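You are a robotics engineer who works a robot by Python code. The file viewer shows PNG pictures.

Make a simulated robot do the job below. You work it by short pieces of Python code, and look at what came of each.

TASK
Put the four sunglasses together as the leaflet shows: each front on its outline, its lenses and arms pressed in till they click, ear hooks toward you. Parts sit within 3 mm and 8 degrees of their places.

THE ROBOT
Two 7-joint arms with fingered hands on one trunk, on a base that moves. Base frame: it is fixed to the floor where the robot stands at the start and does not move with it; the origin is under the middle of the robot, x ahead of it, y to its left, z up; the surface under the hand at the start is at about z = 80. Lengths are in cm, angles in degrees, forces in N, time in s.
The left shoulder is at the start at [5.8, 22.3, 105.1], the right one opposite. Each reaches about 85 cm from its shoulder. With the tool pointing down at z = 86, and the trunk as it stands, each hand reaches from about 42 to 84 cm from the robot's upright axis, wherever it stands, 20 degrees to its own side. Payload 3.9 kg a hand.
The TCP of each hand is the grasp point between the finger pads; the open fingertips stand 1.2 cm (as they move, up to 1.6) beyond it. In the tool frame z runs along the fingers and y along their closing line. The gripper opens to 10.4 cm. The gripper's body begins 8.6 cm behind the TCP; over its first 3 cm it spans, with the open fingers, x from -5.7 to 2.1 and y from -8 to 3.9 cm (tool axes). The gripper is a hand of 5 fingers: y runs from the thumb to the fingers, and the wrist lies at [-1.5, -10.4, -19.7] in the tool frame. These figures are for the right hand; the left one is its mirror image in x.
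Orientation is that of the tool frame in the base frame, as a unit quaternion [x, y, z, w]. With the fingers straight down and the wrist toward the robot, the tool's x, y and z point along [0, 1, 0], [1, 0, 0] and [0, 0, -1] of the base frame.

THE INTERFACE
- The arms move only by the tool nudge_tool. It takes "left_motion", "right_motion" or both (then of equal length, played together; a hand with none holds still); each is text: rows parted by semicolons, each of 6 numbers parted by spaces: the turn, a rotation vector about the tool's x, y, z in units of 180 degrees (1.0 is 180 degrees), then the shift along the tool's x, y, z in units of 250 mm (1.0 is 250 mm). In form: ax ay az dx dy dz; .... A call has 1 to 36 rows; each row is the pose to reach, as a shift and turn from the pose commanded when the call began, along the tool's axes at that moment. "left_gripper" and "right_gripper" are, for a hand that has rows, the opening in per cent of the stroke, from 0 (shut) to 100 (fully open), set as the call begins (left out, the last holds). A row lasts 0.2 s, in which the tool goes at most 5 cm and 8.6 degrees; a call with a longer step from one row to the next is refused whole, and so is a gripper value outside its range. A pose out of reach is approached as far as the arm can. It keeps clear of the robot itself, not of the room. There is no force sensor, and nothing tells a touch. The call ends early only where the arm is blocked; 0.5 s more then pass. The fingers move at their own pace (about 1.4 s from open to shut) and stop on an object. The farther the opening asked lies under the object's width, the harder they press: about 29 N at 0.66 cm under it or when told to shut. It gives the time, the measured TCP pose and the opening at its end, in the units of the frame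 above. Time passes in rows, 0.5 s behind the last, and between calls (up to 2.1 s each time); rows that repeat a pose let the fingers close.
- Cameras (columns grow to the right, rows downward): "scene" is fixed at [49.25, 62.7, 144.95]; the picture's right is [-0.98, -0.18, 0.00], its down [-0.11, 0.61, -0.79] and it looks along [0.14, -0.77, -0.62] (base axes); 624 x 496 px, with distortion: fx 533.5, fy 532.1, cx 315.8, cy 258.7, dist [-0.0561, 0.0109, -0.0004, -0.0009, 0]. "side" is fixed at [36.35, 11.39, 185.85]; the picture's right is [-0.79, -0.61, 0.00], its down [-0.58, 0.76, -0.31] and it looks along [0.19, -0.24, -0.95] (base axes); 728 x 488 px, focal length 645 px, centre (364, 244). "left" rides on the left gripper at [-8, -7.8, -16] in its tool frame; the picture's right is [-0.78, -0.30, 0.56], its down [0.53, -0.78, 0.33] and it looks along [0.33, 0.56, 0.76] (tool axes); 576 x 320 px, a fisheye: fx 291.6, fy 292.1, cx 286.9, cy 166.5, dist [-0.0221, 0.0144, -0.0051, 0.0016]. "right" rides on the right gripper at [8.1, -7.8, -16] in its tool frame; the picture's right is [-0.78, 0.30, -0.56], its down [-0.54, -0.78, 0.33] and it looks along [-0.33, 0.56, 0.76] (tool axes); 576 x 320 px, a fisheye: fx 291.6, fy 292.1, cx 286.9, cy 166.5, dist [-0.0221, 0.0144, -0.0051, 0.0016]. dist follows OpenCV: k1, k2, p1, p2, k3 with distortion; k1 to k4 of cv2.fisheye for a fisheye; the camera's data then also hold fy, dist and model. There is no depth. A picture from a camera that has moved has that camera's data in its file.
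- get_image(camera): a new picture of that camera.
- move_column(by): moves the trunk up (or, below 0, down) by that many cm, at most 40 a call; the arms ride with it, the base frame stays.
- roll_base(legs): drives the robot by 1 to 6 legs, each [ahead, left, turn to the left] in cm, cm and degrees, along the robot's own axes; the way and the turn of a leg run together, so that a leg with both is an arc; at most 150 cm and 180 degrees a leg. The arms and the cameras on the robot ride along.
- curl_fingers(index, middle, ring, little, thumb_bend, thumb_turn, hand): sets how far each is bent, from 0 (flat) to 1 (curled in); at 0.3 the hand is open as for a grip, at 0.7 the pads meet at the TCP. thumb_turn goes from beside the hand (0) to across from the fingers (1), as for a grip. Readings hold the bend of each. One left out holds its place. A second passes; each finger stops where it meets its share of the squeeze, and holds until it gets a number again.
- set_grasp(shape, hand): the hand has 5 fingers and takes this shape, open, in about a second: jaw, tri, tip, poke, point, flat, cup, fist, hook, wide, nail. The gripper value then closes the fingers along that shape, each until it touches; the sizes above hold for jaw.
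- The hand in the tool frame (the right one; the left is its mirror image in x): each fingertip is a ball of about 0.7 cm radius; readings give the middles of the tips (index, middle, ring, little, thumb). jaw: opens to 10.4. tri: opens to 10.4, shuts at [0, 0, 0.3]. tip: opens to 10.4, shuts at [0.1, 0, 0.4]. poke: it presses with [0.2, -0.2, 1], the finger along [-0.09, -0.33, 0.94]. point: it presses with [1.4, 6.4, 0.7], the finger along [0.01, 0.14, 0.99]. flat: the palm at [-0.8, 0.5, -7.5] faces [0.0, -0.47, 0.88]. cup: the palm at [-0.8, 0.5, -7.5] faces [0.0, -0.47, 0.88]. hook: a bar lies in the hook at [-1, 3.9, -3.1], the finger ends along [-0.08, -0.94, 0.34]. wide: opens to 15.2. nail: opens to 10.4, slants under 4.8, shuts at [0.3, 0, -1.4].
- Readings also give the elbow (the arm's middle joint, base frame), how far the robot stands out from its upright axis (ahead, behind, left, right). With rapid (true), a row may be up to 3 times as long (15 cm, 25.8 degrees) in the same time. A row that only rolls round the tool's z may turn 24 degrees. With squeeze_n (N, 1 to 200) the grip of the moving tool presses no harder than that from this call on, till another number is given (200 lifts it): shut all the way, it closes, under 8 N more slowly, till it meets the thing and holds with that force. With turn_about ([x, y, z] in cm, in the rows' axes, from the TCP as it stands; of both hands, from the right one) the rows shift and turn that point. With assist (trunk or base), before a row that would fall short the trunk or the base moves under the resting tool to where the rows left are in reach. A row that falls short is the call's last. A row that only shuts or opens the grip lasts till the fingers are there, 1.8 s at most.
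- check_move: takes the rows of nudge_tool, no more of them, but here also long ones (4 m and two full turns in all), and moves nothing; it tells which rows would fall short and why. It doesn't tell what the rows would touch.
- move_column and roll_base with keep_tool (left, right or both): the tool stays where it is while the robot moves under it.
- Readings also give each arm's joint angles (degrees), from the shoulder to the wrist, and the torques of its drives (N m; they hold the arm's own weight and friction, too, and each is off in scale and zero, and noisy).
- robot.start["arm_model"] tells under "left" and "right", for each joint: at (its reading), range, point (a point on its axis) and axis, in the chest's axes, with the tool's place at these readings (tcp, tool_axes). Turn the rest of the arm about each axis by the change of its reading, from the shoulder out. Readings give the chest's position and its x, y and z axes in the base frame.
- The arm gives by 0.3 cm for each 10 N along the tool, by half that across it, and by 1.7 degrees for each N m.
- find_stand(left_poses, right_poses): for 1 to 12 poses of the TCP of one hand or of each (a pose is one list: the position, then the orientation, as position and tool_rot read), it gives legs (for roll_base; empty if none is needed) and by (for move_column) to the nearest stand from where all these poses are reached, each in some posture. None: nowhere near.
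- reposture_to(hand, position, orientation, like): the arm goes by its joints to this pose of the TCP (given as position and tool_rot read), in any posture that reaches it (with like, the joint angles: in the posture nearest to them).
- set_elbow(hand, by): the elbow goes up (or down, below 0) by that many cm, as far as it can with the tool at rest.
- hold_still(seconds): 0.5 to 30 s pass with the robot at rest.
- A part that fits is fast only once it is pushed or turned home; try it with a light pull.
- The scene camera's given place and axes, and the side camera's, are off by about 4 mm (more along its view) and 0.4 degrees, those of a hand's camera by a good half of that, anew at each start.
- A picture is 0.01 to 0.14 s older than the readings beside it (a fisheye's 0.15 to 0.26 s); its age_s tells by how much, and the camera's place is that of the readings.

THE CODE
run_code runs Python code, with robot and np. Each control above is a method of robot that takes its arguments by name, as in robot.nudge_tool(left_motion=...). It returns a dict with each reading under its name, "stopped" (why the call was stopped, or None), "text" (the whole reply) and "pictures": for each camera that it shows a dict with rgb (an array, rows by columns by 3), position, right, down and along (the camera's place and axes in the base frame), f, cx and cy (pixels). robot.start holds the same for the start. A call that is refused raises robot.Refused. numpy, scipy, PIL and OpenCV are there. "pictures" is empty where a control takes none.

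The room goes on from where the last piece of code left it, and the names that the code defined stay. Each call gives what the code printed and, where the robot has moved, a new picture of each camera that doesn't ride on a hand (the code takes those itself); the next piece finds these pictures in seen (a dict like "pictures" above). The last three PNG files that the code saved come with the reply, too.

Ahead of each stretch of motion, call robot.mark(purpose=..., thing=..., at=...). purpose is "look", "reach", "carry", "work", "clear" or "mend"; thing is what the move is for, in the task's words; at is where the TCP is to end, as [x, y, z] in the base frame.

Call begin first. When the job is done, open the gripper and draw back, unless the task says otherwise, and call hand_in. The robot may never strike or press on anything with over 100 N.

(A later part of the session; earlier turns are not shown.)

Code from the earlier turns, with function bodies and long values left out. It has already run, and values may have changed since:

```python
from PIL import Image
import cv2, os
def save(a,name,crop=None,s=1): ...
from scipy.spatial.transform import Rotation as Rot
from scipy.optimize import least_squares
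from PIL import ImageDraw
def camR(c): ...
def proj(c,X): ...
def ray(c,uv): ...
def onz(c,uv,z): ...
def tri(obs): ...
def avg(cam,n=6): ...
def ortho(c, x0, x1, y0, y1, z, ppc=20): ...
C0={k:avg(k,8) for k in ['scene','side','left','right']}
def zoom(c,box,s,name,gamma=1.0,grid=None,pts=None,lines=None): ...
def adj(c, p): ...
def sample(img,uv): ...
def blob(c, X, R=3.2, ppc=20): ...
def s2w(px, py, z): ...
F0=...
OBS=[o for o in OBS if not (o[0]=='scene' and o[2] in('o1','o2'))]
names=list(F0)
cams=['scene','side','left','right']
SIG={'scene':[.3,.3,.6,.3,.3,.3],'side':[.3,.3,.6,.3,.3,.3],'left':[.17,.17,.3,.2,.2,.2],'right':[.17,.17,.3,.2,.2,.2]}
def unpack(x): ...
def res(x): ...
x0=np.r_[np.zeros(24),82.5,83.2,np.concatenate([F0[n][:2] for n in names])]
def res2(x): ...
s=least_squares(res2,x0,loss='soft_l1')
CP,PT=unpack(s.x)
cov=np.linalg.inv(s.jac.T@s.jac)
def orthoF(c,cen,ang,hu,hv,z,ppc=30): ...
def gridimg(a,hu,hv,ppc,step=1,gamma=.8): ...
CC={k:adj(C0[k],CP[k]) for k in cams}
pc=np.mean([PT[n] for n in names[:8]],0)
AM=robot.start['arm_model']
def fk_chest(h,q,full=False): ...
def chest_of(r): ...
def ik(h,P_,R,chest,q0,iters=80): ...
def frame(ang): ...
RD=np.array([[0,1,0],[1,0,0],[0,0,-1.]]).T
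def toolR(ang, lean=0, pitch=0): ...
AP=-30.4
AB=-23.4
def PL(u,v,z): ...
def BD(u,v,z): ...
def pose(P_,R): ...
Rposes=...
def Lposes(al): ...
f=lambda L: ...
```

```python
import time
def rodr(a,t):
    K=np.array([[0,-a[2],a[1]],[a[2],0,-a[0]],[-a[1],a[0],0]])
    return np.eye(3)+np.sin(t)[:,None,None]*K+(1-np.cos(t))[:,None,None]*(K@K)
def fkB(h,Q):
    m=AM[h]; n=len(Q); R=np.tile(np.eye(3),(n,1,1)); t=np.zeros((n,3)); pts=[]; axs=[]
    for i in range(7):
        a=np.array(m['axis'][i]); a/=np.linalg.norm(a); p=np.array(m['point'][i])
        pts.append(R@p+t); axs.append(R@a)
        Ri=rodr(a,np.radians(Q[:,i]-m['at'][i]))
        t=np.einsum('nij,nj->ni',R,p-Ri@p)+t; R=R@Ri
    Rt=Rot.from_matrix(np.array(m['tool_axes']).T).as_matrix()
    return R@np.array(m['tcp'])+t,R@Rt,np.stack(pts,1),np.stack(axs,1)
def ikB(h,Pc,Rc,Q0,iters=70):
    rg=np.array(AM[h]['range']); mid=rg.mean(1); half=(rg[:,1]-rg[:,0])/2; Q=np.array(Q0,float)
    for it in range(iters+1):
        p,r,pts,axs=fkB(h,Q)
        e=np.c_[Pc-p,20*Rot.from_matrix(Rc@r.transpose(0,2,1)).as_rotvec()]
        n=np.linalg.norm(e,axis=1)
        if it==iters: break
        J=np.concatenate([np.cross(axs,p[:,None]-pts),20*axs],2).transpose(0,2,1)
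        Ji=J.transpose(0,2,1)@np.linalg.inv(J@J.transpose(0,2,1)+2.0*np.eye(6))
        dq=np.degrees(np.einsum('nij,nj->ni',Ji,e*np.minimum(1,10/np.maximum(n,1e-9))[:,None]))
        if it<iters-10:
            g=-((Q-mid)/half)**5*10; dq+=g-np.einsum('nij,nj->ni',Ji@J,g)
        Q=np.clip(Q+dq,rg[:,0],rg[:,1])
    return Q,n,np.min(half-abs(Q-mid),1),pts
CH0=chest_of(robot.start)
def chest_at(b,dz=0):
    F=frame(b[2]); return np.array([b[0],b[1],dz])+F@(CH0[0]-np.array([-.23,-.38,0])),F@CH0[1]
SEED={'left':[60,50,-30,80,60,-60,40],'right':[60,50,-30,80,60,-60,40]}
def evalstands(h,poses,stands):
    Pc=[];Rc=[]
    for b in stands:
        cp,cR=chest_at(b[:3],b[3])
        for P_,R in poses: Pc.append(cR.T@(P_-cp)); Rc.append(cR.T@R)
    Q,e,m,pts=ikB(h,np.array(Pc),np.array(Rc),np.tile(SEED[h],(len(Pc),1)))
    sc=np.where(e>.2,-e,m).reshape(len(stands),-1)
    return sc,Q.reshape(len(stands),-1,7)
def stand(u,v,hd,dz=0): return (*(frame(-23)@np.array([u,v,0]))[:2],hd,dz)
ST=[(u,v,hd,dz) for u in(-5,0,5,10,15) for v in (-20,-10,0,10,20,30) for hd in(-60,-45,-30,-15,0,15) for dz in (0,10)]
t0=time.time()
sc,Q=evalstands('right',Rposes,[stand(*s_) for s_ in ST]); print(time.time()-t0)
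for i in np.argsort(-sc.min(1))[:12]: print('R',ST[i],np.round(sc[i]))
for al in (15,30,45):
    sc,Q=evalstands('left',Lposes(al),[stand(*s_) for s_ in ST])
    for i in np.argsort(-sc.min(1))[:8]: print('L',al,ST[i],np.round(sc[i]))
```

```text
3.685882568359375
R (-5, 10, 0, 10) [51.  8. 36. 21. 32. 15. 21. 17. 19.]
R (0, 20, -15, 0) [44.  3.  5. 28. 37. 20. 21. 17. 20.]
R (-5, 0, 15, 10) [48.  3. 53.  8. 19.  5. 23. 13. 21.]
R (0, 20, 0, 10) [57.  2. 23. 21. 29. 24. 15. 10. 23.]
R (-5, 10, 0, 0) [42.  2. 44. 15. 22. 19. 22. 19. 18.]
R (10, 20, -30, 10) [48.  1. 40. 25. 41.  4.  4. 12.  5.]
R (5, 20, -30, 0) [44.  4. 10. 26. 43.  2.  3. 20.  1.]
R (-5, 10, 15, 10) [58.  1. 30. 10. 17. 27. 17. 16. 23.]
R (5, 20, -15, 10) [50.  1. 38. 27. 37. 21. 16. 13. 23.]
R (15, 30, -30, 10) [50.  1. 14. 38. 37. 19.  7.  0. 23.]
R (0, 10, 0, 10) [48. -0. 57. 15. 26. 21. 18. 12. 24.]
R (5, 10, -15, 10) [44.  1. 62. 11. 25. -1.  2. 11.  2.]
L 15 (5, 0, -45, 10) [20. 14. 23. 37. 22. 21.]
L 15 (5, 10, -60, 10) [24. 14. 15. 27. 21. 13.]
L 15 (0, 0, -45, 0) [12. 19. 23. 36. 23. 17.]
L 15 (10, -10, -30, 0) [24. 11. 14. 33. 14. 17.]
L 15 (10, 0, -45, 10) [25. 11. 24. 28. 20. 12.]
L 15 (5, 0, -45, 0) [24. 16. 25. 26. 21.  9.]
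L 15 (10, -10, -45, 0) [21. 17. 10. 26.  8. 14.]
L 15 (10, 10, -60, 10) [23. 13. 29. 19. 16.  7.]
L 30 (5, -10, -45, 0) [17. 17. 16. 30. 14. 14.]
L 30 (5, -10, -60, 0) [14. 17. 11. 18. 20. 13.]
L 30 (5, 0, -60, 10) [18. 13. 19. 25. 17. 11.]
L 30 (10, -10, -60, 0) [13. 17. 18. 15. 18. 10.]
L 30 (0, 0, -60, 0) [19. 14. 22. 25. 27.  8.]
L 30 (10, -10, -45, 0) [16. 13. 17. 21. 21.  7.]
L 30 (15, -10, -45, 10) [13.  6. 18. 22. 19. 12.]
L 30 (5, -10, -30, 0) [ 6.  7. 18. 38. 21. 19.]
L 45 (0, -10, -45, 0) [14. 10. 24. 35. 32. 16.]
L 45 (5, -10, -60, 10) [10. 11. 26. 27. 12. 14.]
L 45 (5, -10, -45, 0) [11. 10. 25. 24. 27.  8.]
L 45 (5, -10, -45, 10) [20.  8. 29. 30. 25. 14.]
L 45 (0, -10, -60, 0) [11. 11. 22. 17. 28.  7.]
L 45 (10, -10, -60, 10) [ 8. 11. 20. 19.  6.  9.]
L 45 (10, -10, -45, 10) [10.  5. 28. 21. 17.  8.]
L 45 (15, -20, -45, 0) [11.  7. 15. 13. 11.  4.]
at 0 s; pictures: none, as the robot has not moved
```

```python
frP=[(BD(4,8.9,82.6),toolR(AB)),(BD(-13.8,9.3,82.6),toolR(AB)),(BD(13,8.6,82.6),toolR(AB)),(BD(-4.9,9.1,82.6),toolR(AB)),(BD(-13.8,9.3,90),toolR(AB)),
(PL(5.9,8.8,83),toolR(AP)),(PL(5.9,-8.8,83),toolR(AP)),(PL(-4.5,8.8,83),toolR(AP)),(PL(-4.5,-8.8,83),toolR(AP))]
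lnP=[(PT[n]+[0,0,.5],toolR(AB)) for n in names[8:]]+[(PT[n]+[0,0,1.5],toolR(AP)) for n in names[:8]]
ST=[(u,v,hd,dz) for u in(-10,-5,0,5,10) for v in (-10,0,10,20,30) for hd in(-60,-45,-30,-15,0,15) for dz in (0,10)]
for h,nm,PP in [('left','fr',frP),('right','fr',frP),('right','ln',lnP),('left','ln',lnP)]:
    sc,Q=evalstands(h,PP,[stand(*s_) for s_ in ST])
    print(h,nm,'here',np.round(sc[ST.index((0,0,0,0))]),np.round(sc[ST.index((0,0,0,10))]))
    for i in np.argsort(-sc.min(1))[:6]: print('  ',ST[i],np.round(sc[i]))
    if nm=='fr': print(np.round(Q[ST.index((0,0,0,0))]))
```

```text
left fr here [ -7.  10. -27.   6.  11.  38.  28.  45.  39.] [-10.  12. -28.   5.  11.  36.  26.  52.  40.]
   (-10, 0, -45, 0) [34. 22. 39. 27. 23. 53. 42. 38. 24.]
   (-10, 0, -45, 10) [40. 21. 30. 31. 22. 65. 51. 43. 29.]
   (-5, -10, -30, 10) [42. 24. 34. 33. 21. 61. 53. 52. 31.]
   (-5, -10, -30, 0) [35. 20. 37. 30. 21. 50. 44. 48. 27.]
   (-5, 0, -30, 0) [35. 25. 19. 29. 27. 48. 40. 36. 25.]
   (0, -10, -15, 0) [33. 24. 19. 31. 24. 48. 43. 48. 28.]
[[ 93. -23. -86.  42.  52. -66.  53.]
 [ 98. -13. -94.  96.  51. -85.  88.]
 [ 94. -23. -73.   9.  49. -55.  34.]
 [ 93. -17. -89.  74.  49. -78.  71.]
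 [113. -12. -92.  96.  66. -81.  89.]
 [ 84.  15. -63.  61.  59. -65.  10.]
 [ 87.   5. -75.  73.  52. -69.  37.]
 [ 79.  34. -64.  92.  59. -70.  22.]
 [ 86.  19. -79. 102.  50. -76.  52.]]
right fr here [29. -1. 35. 15.  0.  4. 22. 10. 20.] [34.  5. 42. 20.  0. -4. 22.  7. 13.]
   (-10, 30, 0, 10) [66. 28. 39. 46. 24. 36. 43. 25. 28.]
   (-10, 30, 0, 0) [54. 23. 46. 41. 23. 30. 35. 24. 24.]
   (-5, 30, -15, 10) [58. 25. 43. 43. 21. 36. 39. 24. 30.]
   (0, 30, -30, 10) [54. 25. 42. 43. 21. 20. 38. 25. 28.]
   (-5, 30, -15, 0) [47. 20. 50. 38. 20. 31. 33. 25. 25.]
   (0, 30, -30, 0) [46. 20. 49. 39. 20. 22. 34. 26. 27.]
[[  81.   56.  -72.  111.   46.  -86.   75.]
 [  97.   58.  -95.  144.   49. -100.  109.]
 [  79.   49.  -65.   89.   45.  -80.   60.]
 [  86.   60.  -80.  129.   46.  -93.   90.]
 [ 119.   57.  -98.  144.   67.  -98.  108.]
 [  94.  -19.  -76.   25.   37.  -81.   76.]
 [  97.   22.  -91.   89.   51.  -93.   97.]
 [  96.  -13.  -90.   54.   50.  -94.   97.]
 [ 108.   17. -104.  104.   62.  -95.  118.]]
right ln here [ 49.  29.  11.  -4.  55.  42.  25.  10. -11.  17.  22.  22.   0.  16.
  21.  20.] [ 53.  33.  17.   3.  67.  46.  30.  16. -10.  14.  22.  21.  -4.  15.
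  14.  13.]
   (-5, 10, 0, 10) [63. 50. 37. 22. 29. 61. 41. 32. 15. 31. 27. 28. 21. 19. 17. 17.]
   (-5, 10, 0, 0) [56. 42. 29. 15. 39. 52. 36. 22. 19. 26. 25. 25. 22. 21. 21. 19.]
   (5, 20, -15, 10) [65. 55. 39. 28. 32. 69. 49. 37. 22. 23. 23. 25. 16. 14. 12. 13.]
   (0, 10, 0, 10) [62. 41. 28. 16. 54. 47. 36. 26. 21. 24. 22. 23. 18. 15. 13. 12.]
   (-5, 10, 15, 10) [47. 34. 23. 10. 34. 39. 30. 17. 27. 24. 25. 28. 17. 15. 14. 16.]
   (5, 20, -15, 0) [53. 49. 34. 20. 40. 60. 43. 29. 23. 25. 25. 25. 20. 23. 17.  8.]
left ln here [-55. -45. -37. -32. -65. -55. -49. -43.  40.  39.  32.  25.  46.  44.
  40.  38.] [-58. -48. -40. -33. -67. -58. -52. -46.  38.  36.  30.  24.  53.  50.
  44.  37.]
   (-5, -10, -60, 0) [31. 24. 20. 18. 26. 27. 22. 20. 30. 29. 28. 27. 12. 12. 13.  7.]
   (-5, -10, -60, 10) [38. 27. 18. 11.  5. 33. 23. 15. 36. 36. 37. 31. 28. 24. 20. 12.]
   (0, -10, -60, 10) [31. 22. 14.  9. 37. 27. 18. 11. 27. 30. 28. 21. 24. 17. 13.  4.]
   (5, -10, -45, 10) [31. 21. 13.  9. 13. 25. 20. 12. 41. 37. 23. 18. 27. 23.  7.  0.]
   (0, -10, -60, 0) [26. 21. 19. 18. 32. 23. 20. 19. 22. 21. 22. 16.  4.  5.  5. -1.]
   (0, 0, -60, 10) [32. 25. 16. 10. -3. 25. 24. 15. 32. 32. 21. 18. 18. 16.  3. -1.]
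at 0 s; pictures: none, as the robot has not moved
```

```python
PP=frP+lnP+[(lnP[3][0]+[0,0,7],toolR(AB)),(PL(5.2,12.2,90),toolR(AP))]
ST=[(u,v,hd,0) for u in(-12,-9,-6,-3,0) for v in (12,15,18,21,24) for hd in(-20,-15,-10,-5,0,5)]
sc,Q=evalstands('right',PP,[stand(*s_) for s_ in ST])
for i in np.argsort(-sc.min(1))[:8]: print('  ',ST[i],np.round(stand(*ST[i]),1),np.round(sc[i]))
zoom(C0['scene'],(215,270,365,410),9,'a.png')
zoom(C0['scene'],(305,185,480,280),8,'b.png',.8)
zoom(C0['left'],(240,0,420,115),8,'c.png',.9)
```

```text
(-6, 12, -5, 0) [-0.8 13.4 -5.   0. ] [39.  8. 44. 26.  8. 21. 27. 23. 22. 52. 58. 36. 22.  7. 56. 44. 30. 12.
 28. 26. 27. 19. 23. 22. 21. 23. 12.]
   (-3, 12, -10, 0) [  1.9  12.2 -10.    0. ] [37.  5. 42. 23.  6. 16. 27. 19. 22. 51. 53. 34. 19. 31. 55. 46. 32.  7.
 24. 26. 26. 13. 23. 23. 22. 19.  6.]
   (-3, 15, -10, 0) [  3.1  15.  -10.    0. ] [39.  5. 44. 23.  5. 22. 27. 23. 22. 52. 57. 38. 24. 12. 55. 47. 33. 15.
 27. 26. 27. 19. 23. 22. 22. 24. 15.]
   (-6, 12, 0, 0) [-0.8 13.4  0.   0. ] [39.  4. 44. 23.  5. 28. 26. 22. 20. 55. 44. 30. 16. 24. 55. 38. 24. 23.
 26. 25. 26. 22. 22. 21. 20. 16. 23.]
   (0, 18, -15, 0) [  7.   16.6 -15.    0. ] [39.  3. 43. 21.  3. 23. 27. 23. 22. 51. 58. 40. 26.  9. 53. 51. 36. 16.
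 27. 27. 27. 17. 23. 23. 19. 26. 16.]
   (0, 15, -15, 0) [  5.9  13.8 -15.    0. ] [38.  2. 42. 21.  3. 17. 27. 18. 23. 51. 53. 35. 21. 31. 53. 51. 35. 10.
 24. 26. 27. 12. 23. 23. 22. 21.  9.]
   (-6, 15, 5, 0) [ 0.3 16.2  5.   0. ] [40.  2. 46. 20.  3. 25. 26. 21. 18. 58. 39. 25.  9.  5. 48. 33. 18. 25.
 24. 25. 26. 21. 20. 19. 16.  9. 24.]
   (-3, 15, -5, 0) [ 3.1 15.  -5.   0. ] [39.  2. 43. 20.  2. 27. 26. 22. 20. 54. 47. 32. 18. 26. 61. 40. 27. 24.
 25. 25. 26. 22. 22. 21. 19. 18. 24.]
at 0 s; pictures: a.png, b.png, c.png
```

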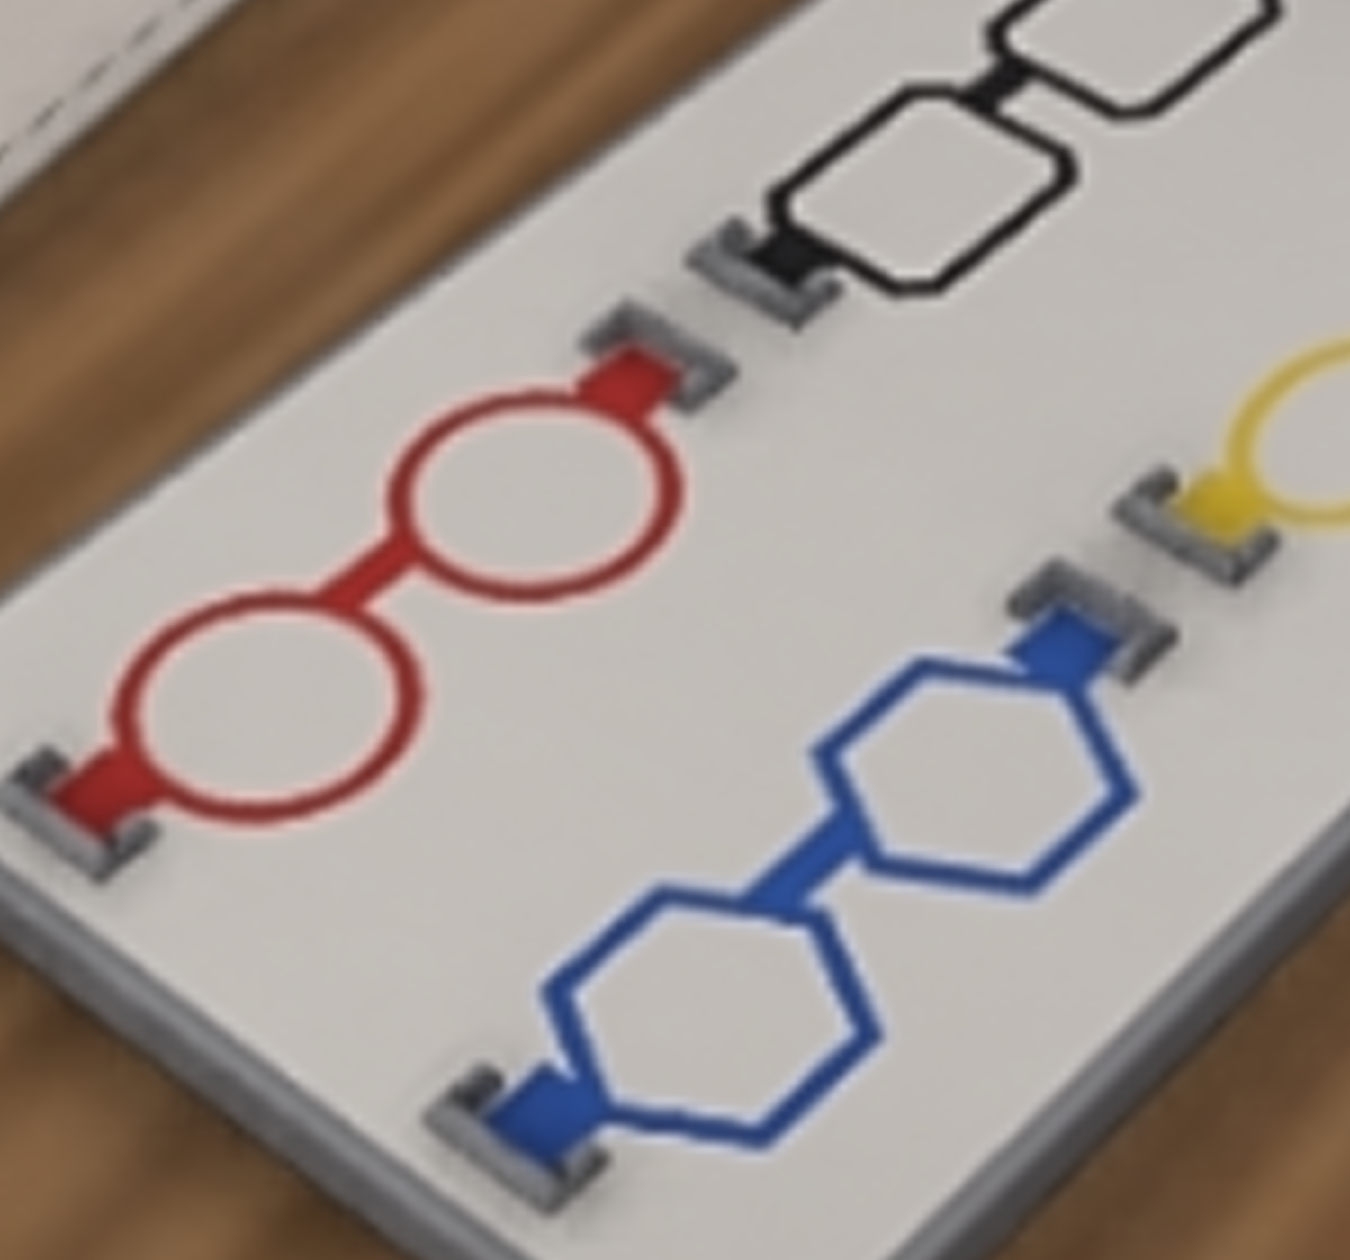

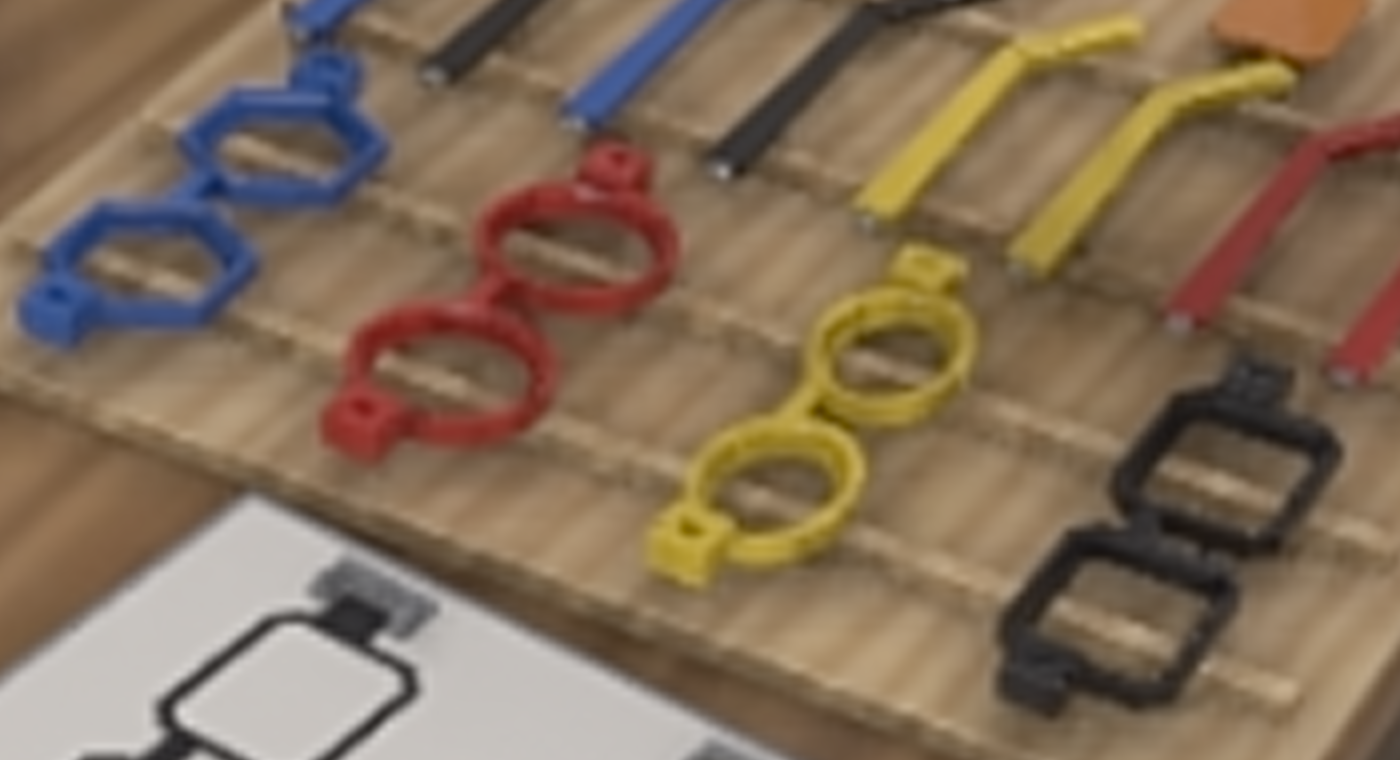

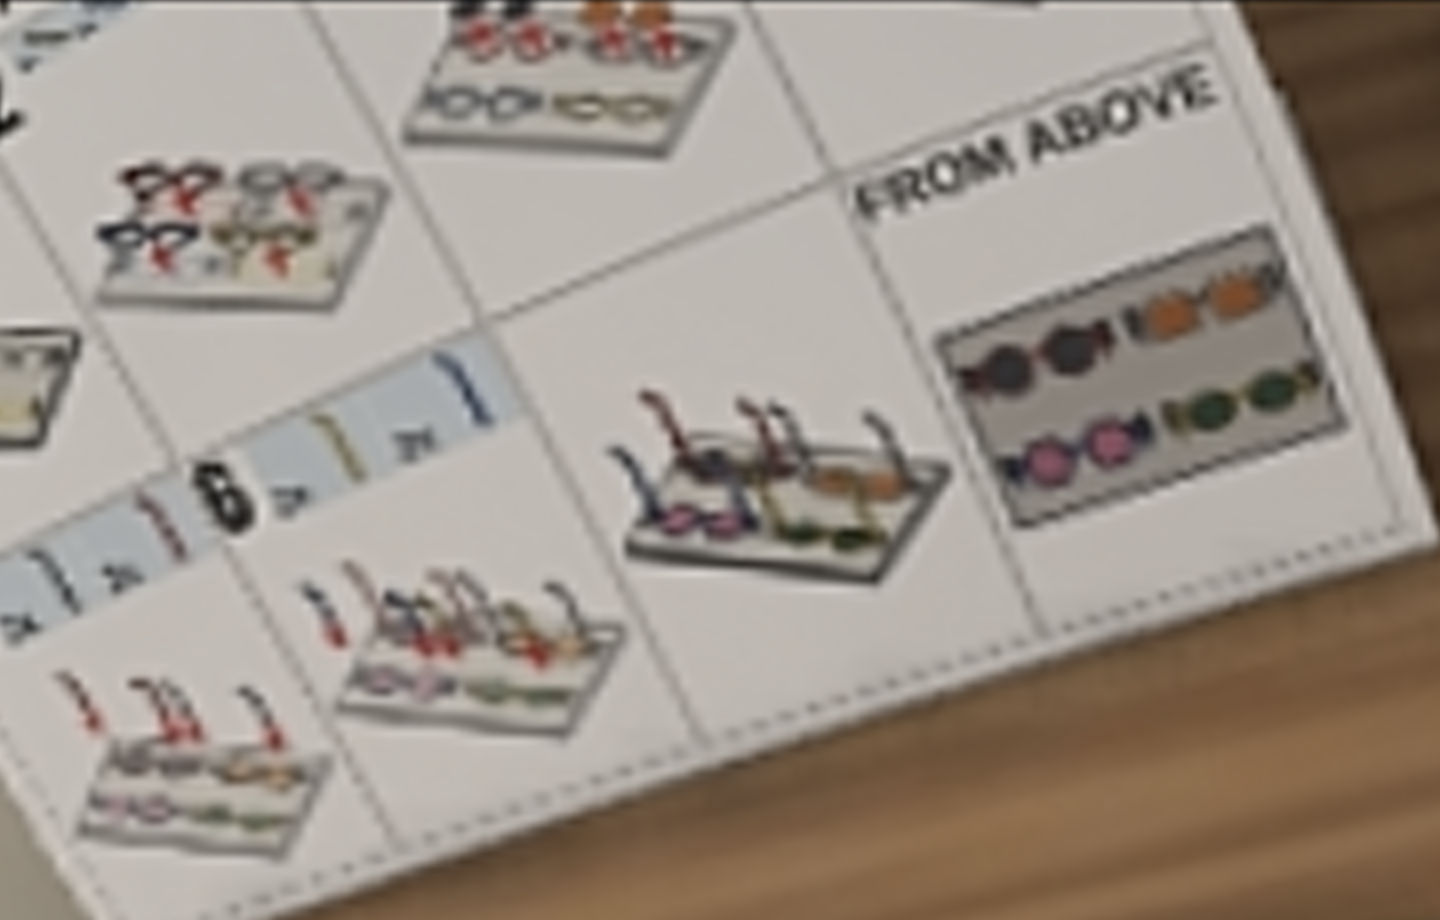

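```python
from scipy.spatial.transform import Slerp
LAST=robot.start
def meas(h,r=None):
    r=r or LAST
    return np.array(r[h+'_position'],float),Rot.from_quat(r[h+'_tool_rot']).as_matrix()
CMD={h:meas(h) for h in('left','right')}
def sync(h): CMD[h]=meas(h)
def upd(r):
    global LAST; LAST=r
    if r.get('stopped'): print('STOPPED',r['stopped'])
    return r
def show(h,r=None):
    r=r or LAST; p,R=meas(h,r); pc_,Rc=CMD[h]
    print(h,'t',r['time_s'],'pos',p,'meas-cmd',np.round(p-pc_,2),np.round(np.degrees(Rot.from_matrix(R@Rc.T).as_rotvec()),2),'w',r[h+'_gripper_width'],'q',r[h+'_joint angles'])
def path(start,wps,vmax=3.6,wmax=7.0,n=None,rnd=3.0,acc=1.3):
    # smooth path through waypoints (P,R); corners are rounded; returns one pose per row
    K=[start]+list(wps); Ps=np.array([k[0] for k in K],float); Rs=Rot.from_matrix([k[1] for k in K])
    d=np.maximum(np.maximum(np.linalg.norm(np.diff(Ps,axis=0),axis=1),np.degrees((Rs[:-1].inv()*Rs[1:]).magnitude())*vmax/wmax),1e-4)
    S=np.r_[0,np.cumsum(d)]; L=S[-1]; sl=Slerp(S,Rs)
    if n is None:
        T=L/vmax+vmax/acc if L>vmax**2/acc else 2*np.sqrt(L/acc)
        n=max(1,int(np.ceil(T)))
    t=(np.arange(n)+.5); v=np.minimum(np.minimum(t,n-t)*acc,vmax); s_=np.cumsum(v)/v.sum()*L
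    out=[]
    for s1 in s_:
        w=max(0,min(rnd,s1*.5,(L-s1)*.5)); ss=np.clip(s1+np.linspace(-w,w,9),0,L)
        out.append((np.array([np.interp(ss,S,Ps[:,k]).mean() for k in range(3)]),sl(ss).mean().as_matrix()))
    return out
def rows(h,poses):
    P0,R0=CMD[h]
    return '; '.join(' '.join('%.6f'%x for x in np.r_[Rot.from_matrix(R0.T@R).as_rotvec()/np.pi,R0.T@(P_-P0)/25]) for P_,R in poses)
def play(left=None,right=None,lg=None,rg=None,**kw):
    a=dict(kw)
    if left: a['left_motion']=rows('left',left)
    if right: a['right_motion']=rows('right',right)
    if lg is not None: a['left_gripper']=float(lg)
    if rg is not None: a['right_gripper']=float(rg)
    r=upd(robot.nudge_tool(**a))
    if left: CMD['left']=left[-1]
    if right: CMD['right']=right[-1]
    return r
def go(h,wps,g=None,squeeze_n=None,pre=0,post=0,**kw):
    p=[CMD[h]]*pre+path(CMD[h],wps,**kw); p+=[p[-1]]*post
    a={} if squeeze_n is None else {'squeeze_n':squeeze_n}
    r=play(left=p,lg=g,**a) if h=='left' else play(right=p,rg=g,**a)
    show(h); return r
def chk(h,wps): return robot.check_move(**{h+'_motion':rows(h,wps)})['text']
robot.mark(purpose='reach',thing='red front',at=[55,-28,88])
r=upd(robot.roll_base(legs=[[-2,15,0]])); print(r['text'])
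r=upd(robot.set_grasp(shape='tip',hand='right')); print(r['text'])
sync('left'); sync('right')
C1={k:avg(k,8) for k in cams}
zoom(C1['right'],(0,0,576,320),2.5,'a.png',.8)
zoom(C1['scene'],(350,90,560,260),6,'b.png',.7)
```

```text
time_s: 2.1
left_position: [41.68, 12.96, 112.21]
left_tool_rot: [0.708, 0.707, 0.001, -0.001]
left_gripper_width: 10.36
left_shape: jaw
left_bend: [0.3, 0.3, 0.3, 0.3, 0.3, 0.97]
left_fingertips: [[-0.57, 5.83, 0.28], [1.09, 5.93, 0.42], [2.79, 5.96, -0.04], [4.25, 5.74, -1.91], [0.06, -5.91, 0.21]]
left_joint angles: [121.9, 10.6, -63.1, 97.5, 77.5, -115.2, 80.7]
left_joint torques: [14.32, 1.47, 4.43, -2.0, -0.75, 0.22, 0.05]
left_elbow: [33.55, 41.65, 118.43]
right_position: [32.17, -26.7, 105.22]
right_tool_rot: [0.708, 0.707, 0.001, -0.001]
right_gripper_width: 10.34
right_shape: jaw
right_bend: [0.3, 0.3, 0.3, 0.3, 0.3, 0.97]
right_fingertips: [[0.64, 5.79, 0.35], [-1.09, 5.86, 0.41], [-2.79, 5.91, -0.03], [-4.25, 5.7, -1.91], [-0.01, -5.87, 0.22]]
right_joint angles: [53.6, 124.7, -20.7, 122.3, 115.4, -63.3, 17.6]
right_joint torques: [1.62, 8.45, 6.17, -3.28, -0.16, 0.63, 0.11]
right_elbow: [-7.54, -34.39, 119.2]
trunk travel left (down, up): [-17.5, 21.6]
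robot x, y, heading: [-1.95, 15.02, -0.2]
stands out: [51.3, 42.4, 32.9, 57.4]
chest position: [-0.01, 14.74, 105.79]
chest axes: [[0.9859, -0.0015, -0.1671], [0.0019, 1.0, 0.0023], [0.1671, -0.0025, 0.9859]]
time_s: 3.0
left_position: [41.73, 13.02, 112.19]
left_tool_rot: [0.708, 0.707, 0.0, -0.001]
left_gripper_width: 10.36
left_shape: jaw
left_bend: [0.3, 0.3, 0.3, 0.3, 0.3, 0.97]
left_fingertips: [[-0.57, 5.83, 0.28], [1.09, 5.93, 0.42], [2.79, 5.96, -0.04], [4.25, 5.74, -1.91], [0.06, -5.91, 0.21]]
left_joint angles: [121.9, 10.6, -63.1, 97.5, 77.6, -115.2, 80.6]
left_joint torques: [13.52, 1.38, 4.48, -1.95, -0.74, 0.21, 0.1]
left_elbow: [33.55, 41.65, 118.43]
right_position: [32.04, -26.81, 105.42]
right_tool_rot: [0.708, 0.707, 0.002, 0.0]
right_gripper_width: 9.74
right_shape: tip
right_bend: [0.31, 0.91, 0.92, 0.92, 0.3, 0.97]
right_fingertips: [[0.02, 5.86, 0.15], [-0.86, -0.28, -4.32], [-2.51, -0.76, -5.13], [-3.56, -0.96, -5.64], [-0.01, -5.87, 0.22]]
right_joint angles: [53.5, 124.7, -20.6, 122.4, 115.5, -63.3, 17.7]
right_joint torques: [1.36, 9.14, 6.01, -3.23, -0.22, 0.6, 0.08]
right_elbow: [-7.54, -34.39, 119.2]
trunk travel left (down, up): [-17.5, 21.6]
robot x, y, heading: [-1.95, 15.01, -0.2]
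stands out: [51.2, 42.4, 32.9, 57.4]
chest position: [-0.02, 14.77, 105.79]
chest axes: [[0.986, -0.0016, -0.167], [0.0019, 1.0, 0.0018], [0.167, -0.0021, 0.986]]
at 21 s; pictures: scene, side, a.png, b.png
```

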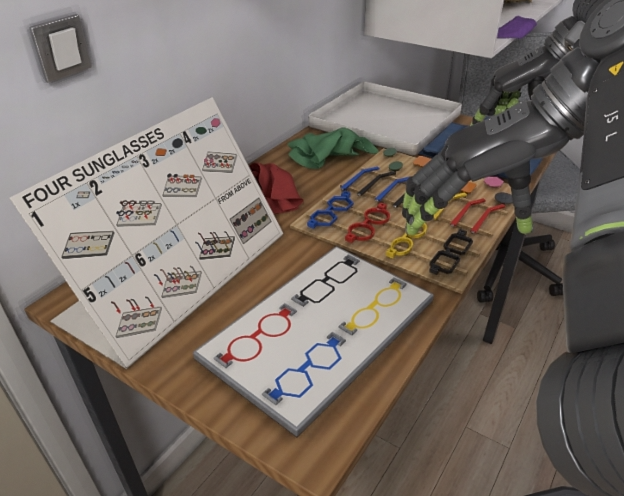

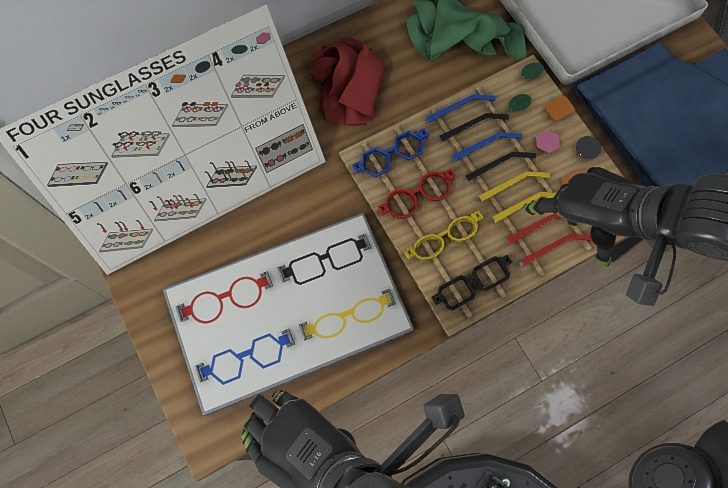

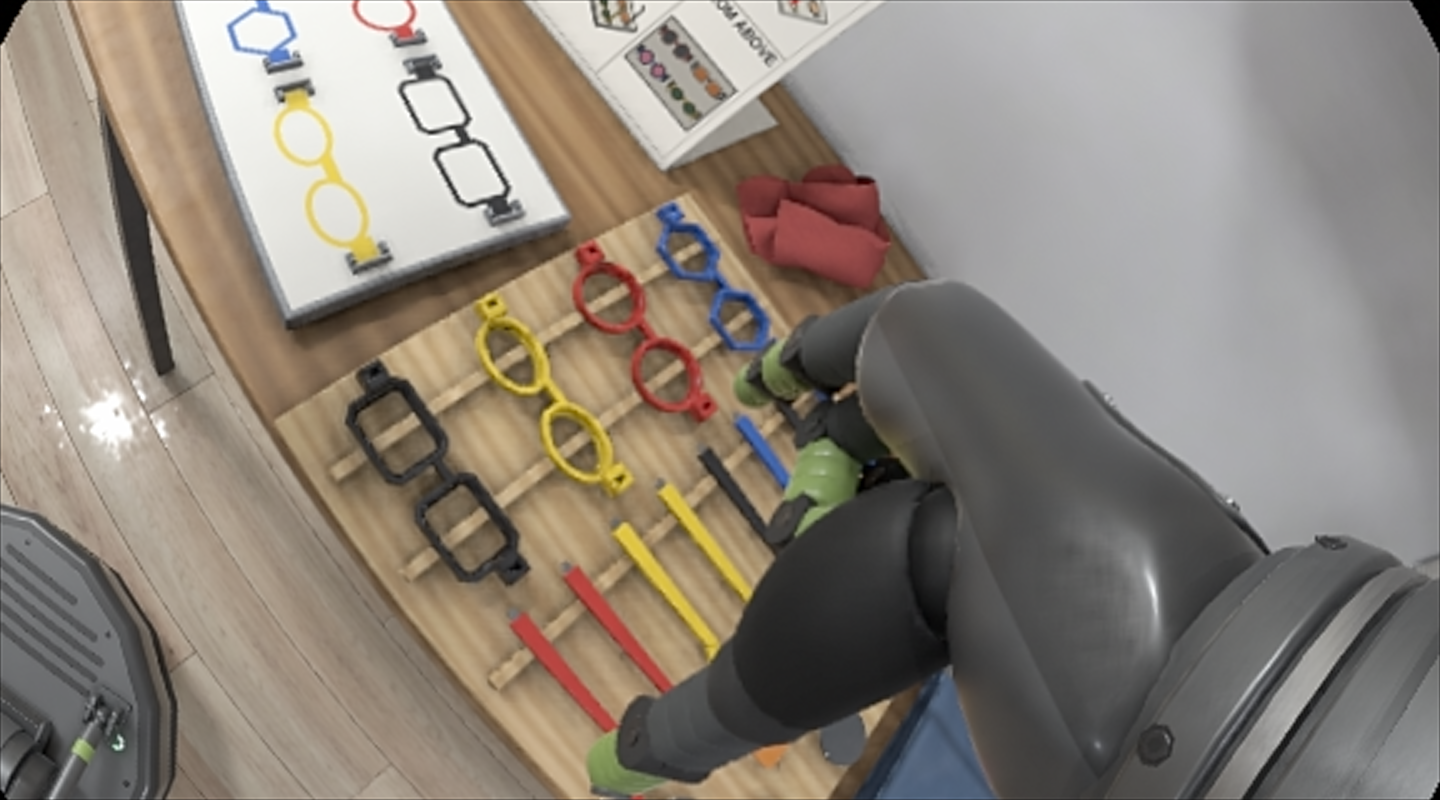

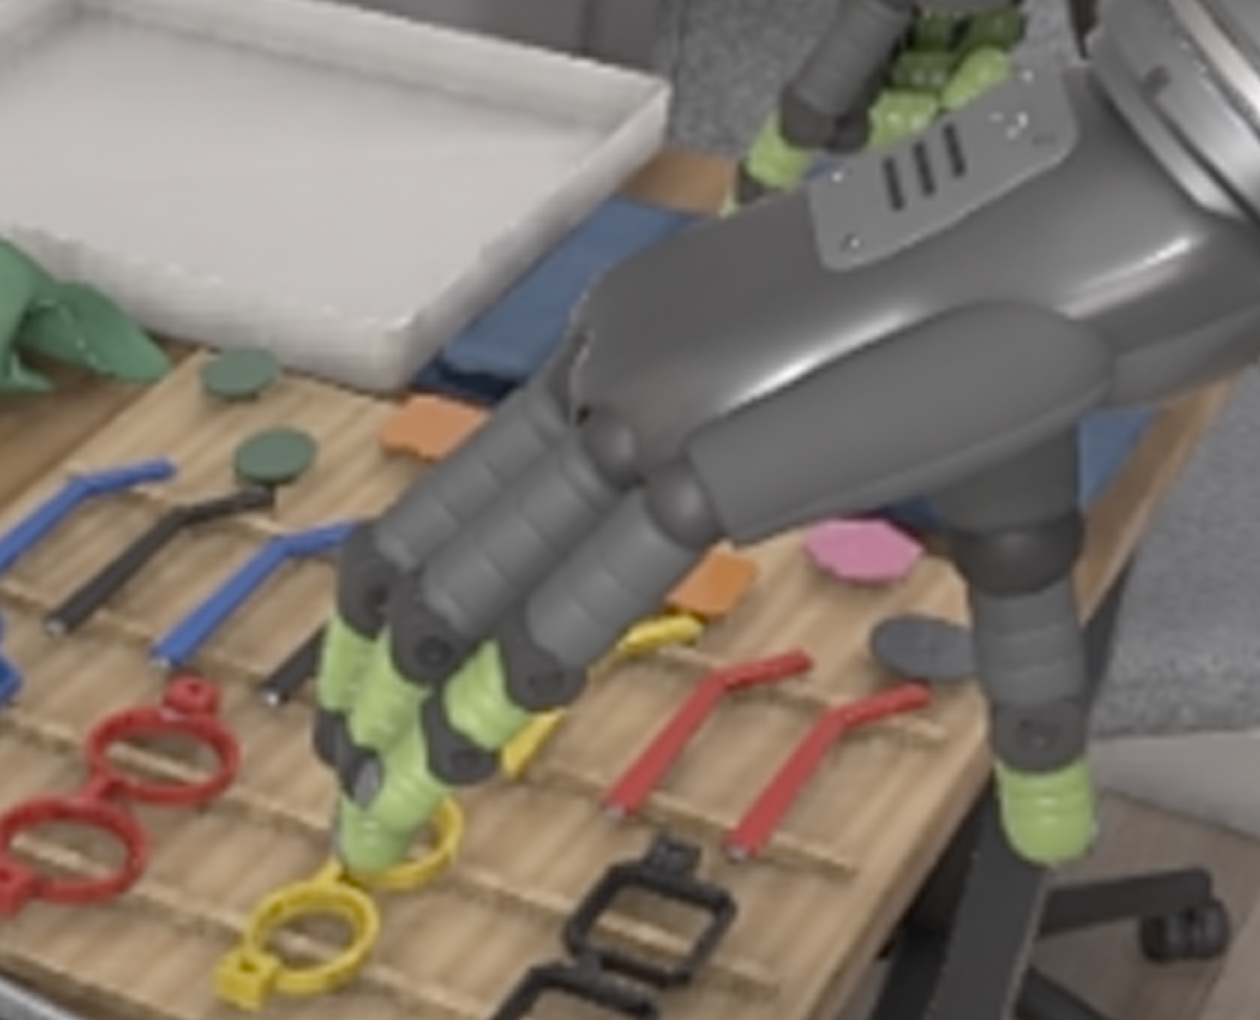

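```python
print(chk('right',[(BD(3.9,8.9,89),toolR(AB)),(BD(3.9,8.9,82.4),toolR(AB)),(BD(3.9,8.9,89),toolR(AB)),(PL(5.9,8.8,88),toolR(AP)),(PL(5.9,8.8,82.5),toolR(AP)),(PL(5.9,8.8,88),toolR(AP)),(BD(-13.8,9.3,88),toolR(AB)),(BD(-13.8,9.3,82.4),toolR(AB))]))
LP=(np.array([38,35,94.]),toolR(-50))
print(chk('left',[LP]))
print(chk('left',[(np.array([42,36,94.]),toolR(-50,0,15))]))
c=dict(C1['left']); 
def handcam(h,P_,R,c0=None):
    s_=1 if h=='right' else -1
    c=dict(C0[h]); P0,R0=meas(h,robot.start)
    c['position']=P_+R@(R0.T@(C0[h]['position']-P0))
    for k in('right','down','along'): c[k]=R@R0.T@C0[h][k]
    return c
for lp in [LP,(np.array([42,36,94.]),toolR(-50,0,15))]:
    print(np.round(proj(handcam('left',*lp),[PT[n] for n in names[:8]])).T)
```

```text
every row is in reach
right fingertips at the last pose, as now bent (base frame): [[43.9, -23.4, 82.1], [38.0, -21.8, 87.0], [36.9, -23.1, 87.9], [36.4, -24.1, 88.6], [33.1, -18.7, 82.2]]
every row is in reach
left fingertips at the last pose, as now bent (base frame): [[41.2, 30.3, 93.8], [42.5, 31.3, 93.7], [43.9, 32.3, 94.1], [44.9, 33.5, 96.0], [34.1, 39.6, 93.9]]
every row is in reach
left fingertips at the last pose, as now bent (base frame): [[45.1, 31.3, 95.3], [46.5, 32.3, 95.3], [47.8, 33.4, 95.7], [48.4, 35.0, 97.4], [38.3, 40.4, 92.4]]
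[[228. 250. 285. 306. 252. 278. 318. 340.]
 [ 65.  39.  -0. -22.  82.  52.   7. -17.]]
[[280. 303. 339. 359. 304. 331. 371. 392.]
 [ 97.  73.  37.  18. 112.  84.  43.  21.]]
at 24 s; pictures: scene, side
```

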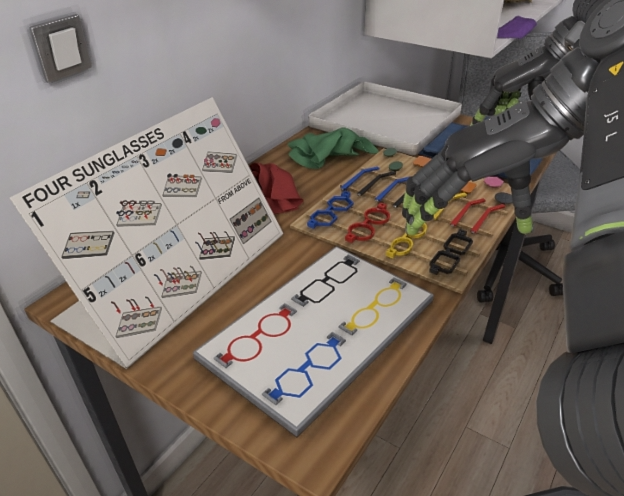

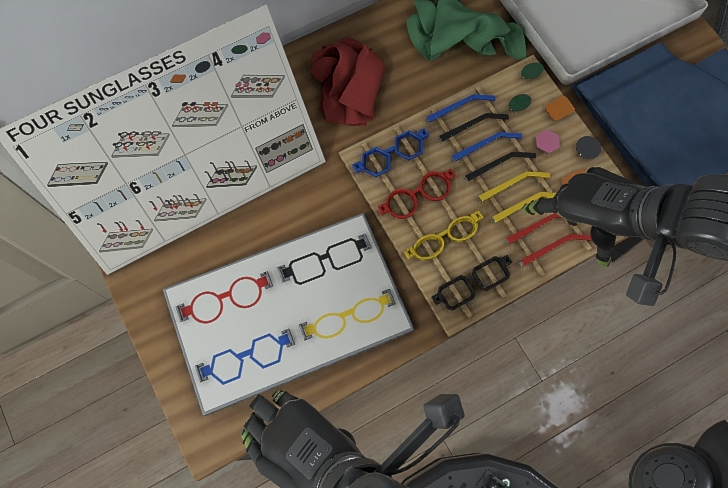

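```python
LP=(np.array([40,36,96.]),toolR(-48,0,15))
tgt=(BD(3.7,8.9,88.0),toolR(AB))
robot.mark(purpose='reach',thing='red front',at=[float(x) for x in np.round(BD(3.7,8.9,82.2),1)])
pr=path(CMD['right'],[tgt],n=13); pl=path(CMD['left'],[LP],n=13)
play(left=pl,right=pr,rg=32); show('right'); show('left')
VIEWS=[(k,C0[k]) for k in cams]+[(k,C1[k]) for k in cams]
def look(h='right',n=6,keep=True):
    c=avg(h,n); r=upd(robot.get_image(camera=h))
    if h in CMD and h+'_position' in r: c['pose']=meas(h,r); c['tips']=np.array(r[h+'_fingertips']); c['cmd']=CMD[h]
    c['name']=h
    if keep: VIEWS.append((h,c))
    return c
c=look('right'); print(LAST['text'])
cl=look('left')
zoom(c,(100,60,420,320),4.5,'a.png',.8)
zoom(cl,(0,0,576,320),2.5,'b.png',.8)
zoom(avg('scene',2),(330,110,480,250),8,'c.png',.7)
```

```text
right t 28.4 pos [ 54.78 -28.19  87.93] meas-cmd [ 0.02 -0.06 -0.07] [-0.1  -0.06 -0.01] w 3.24 q [-26.8, 131.4, 13.9, 97.4, 83.0, -37.4, 67.7]
left t 28.4 pos [40.13 35.9  96.02] meas-cmd [ 0.13 -0.1   0.02] [ 0.07  0.1  -0.16] w 10.36 q [86.0, 80.8, -59.2, 130.2, 97.9, -52.8, 2.5]
taken
at 28 s; pictures: scene, side, a.png, b.png, c.png
```

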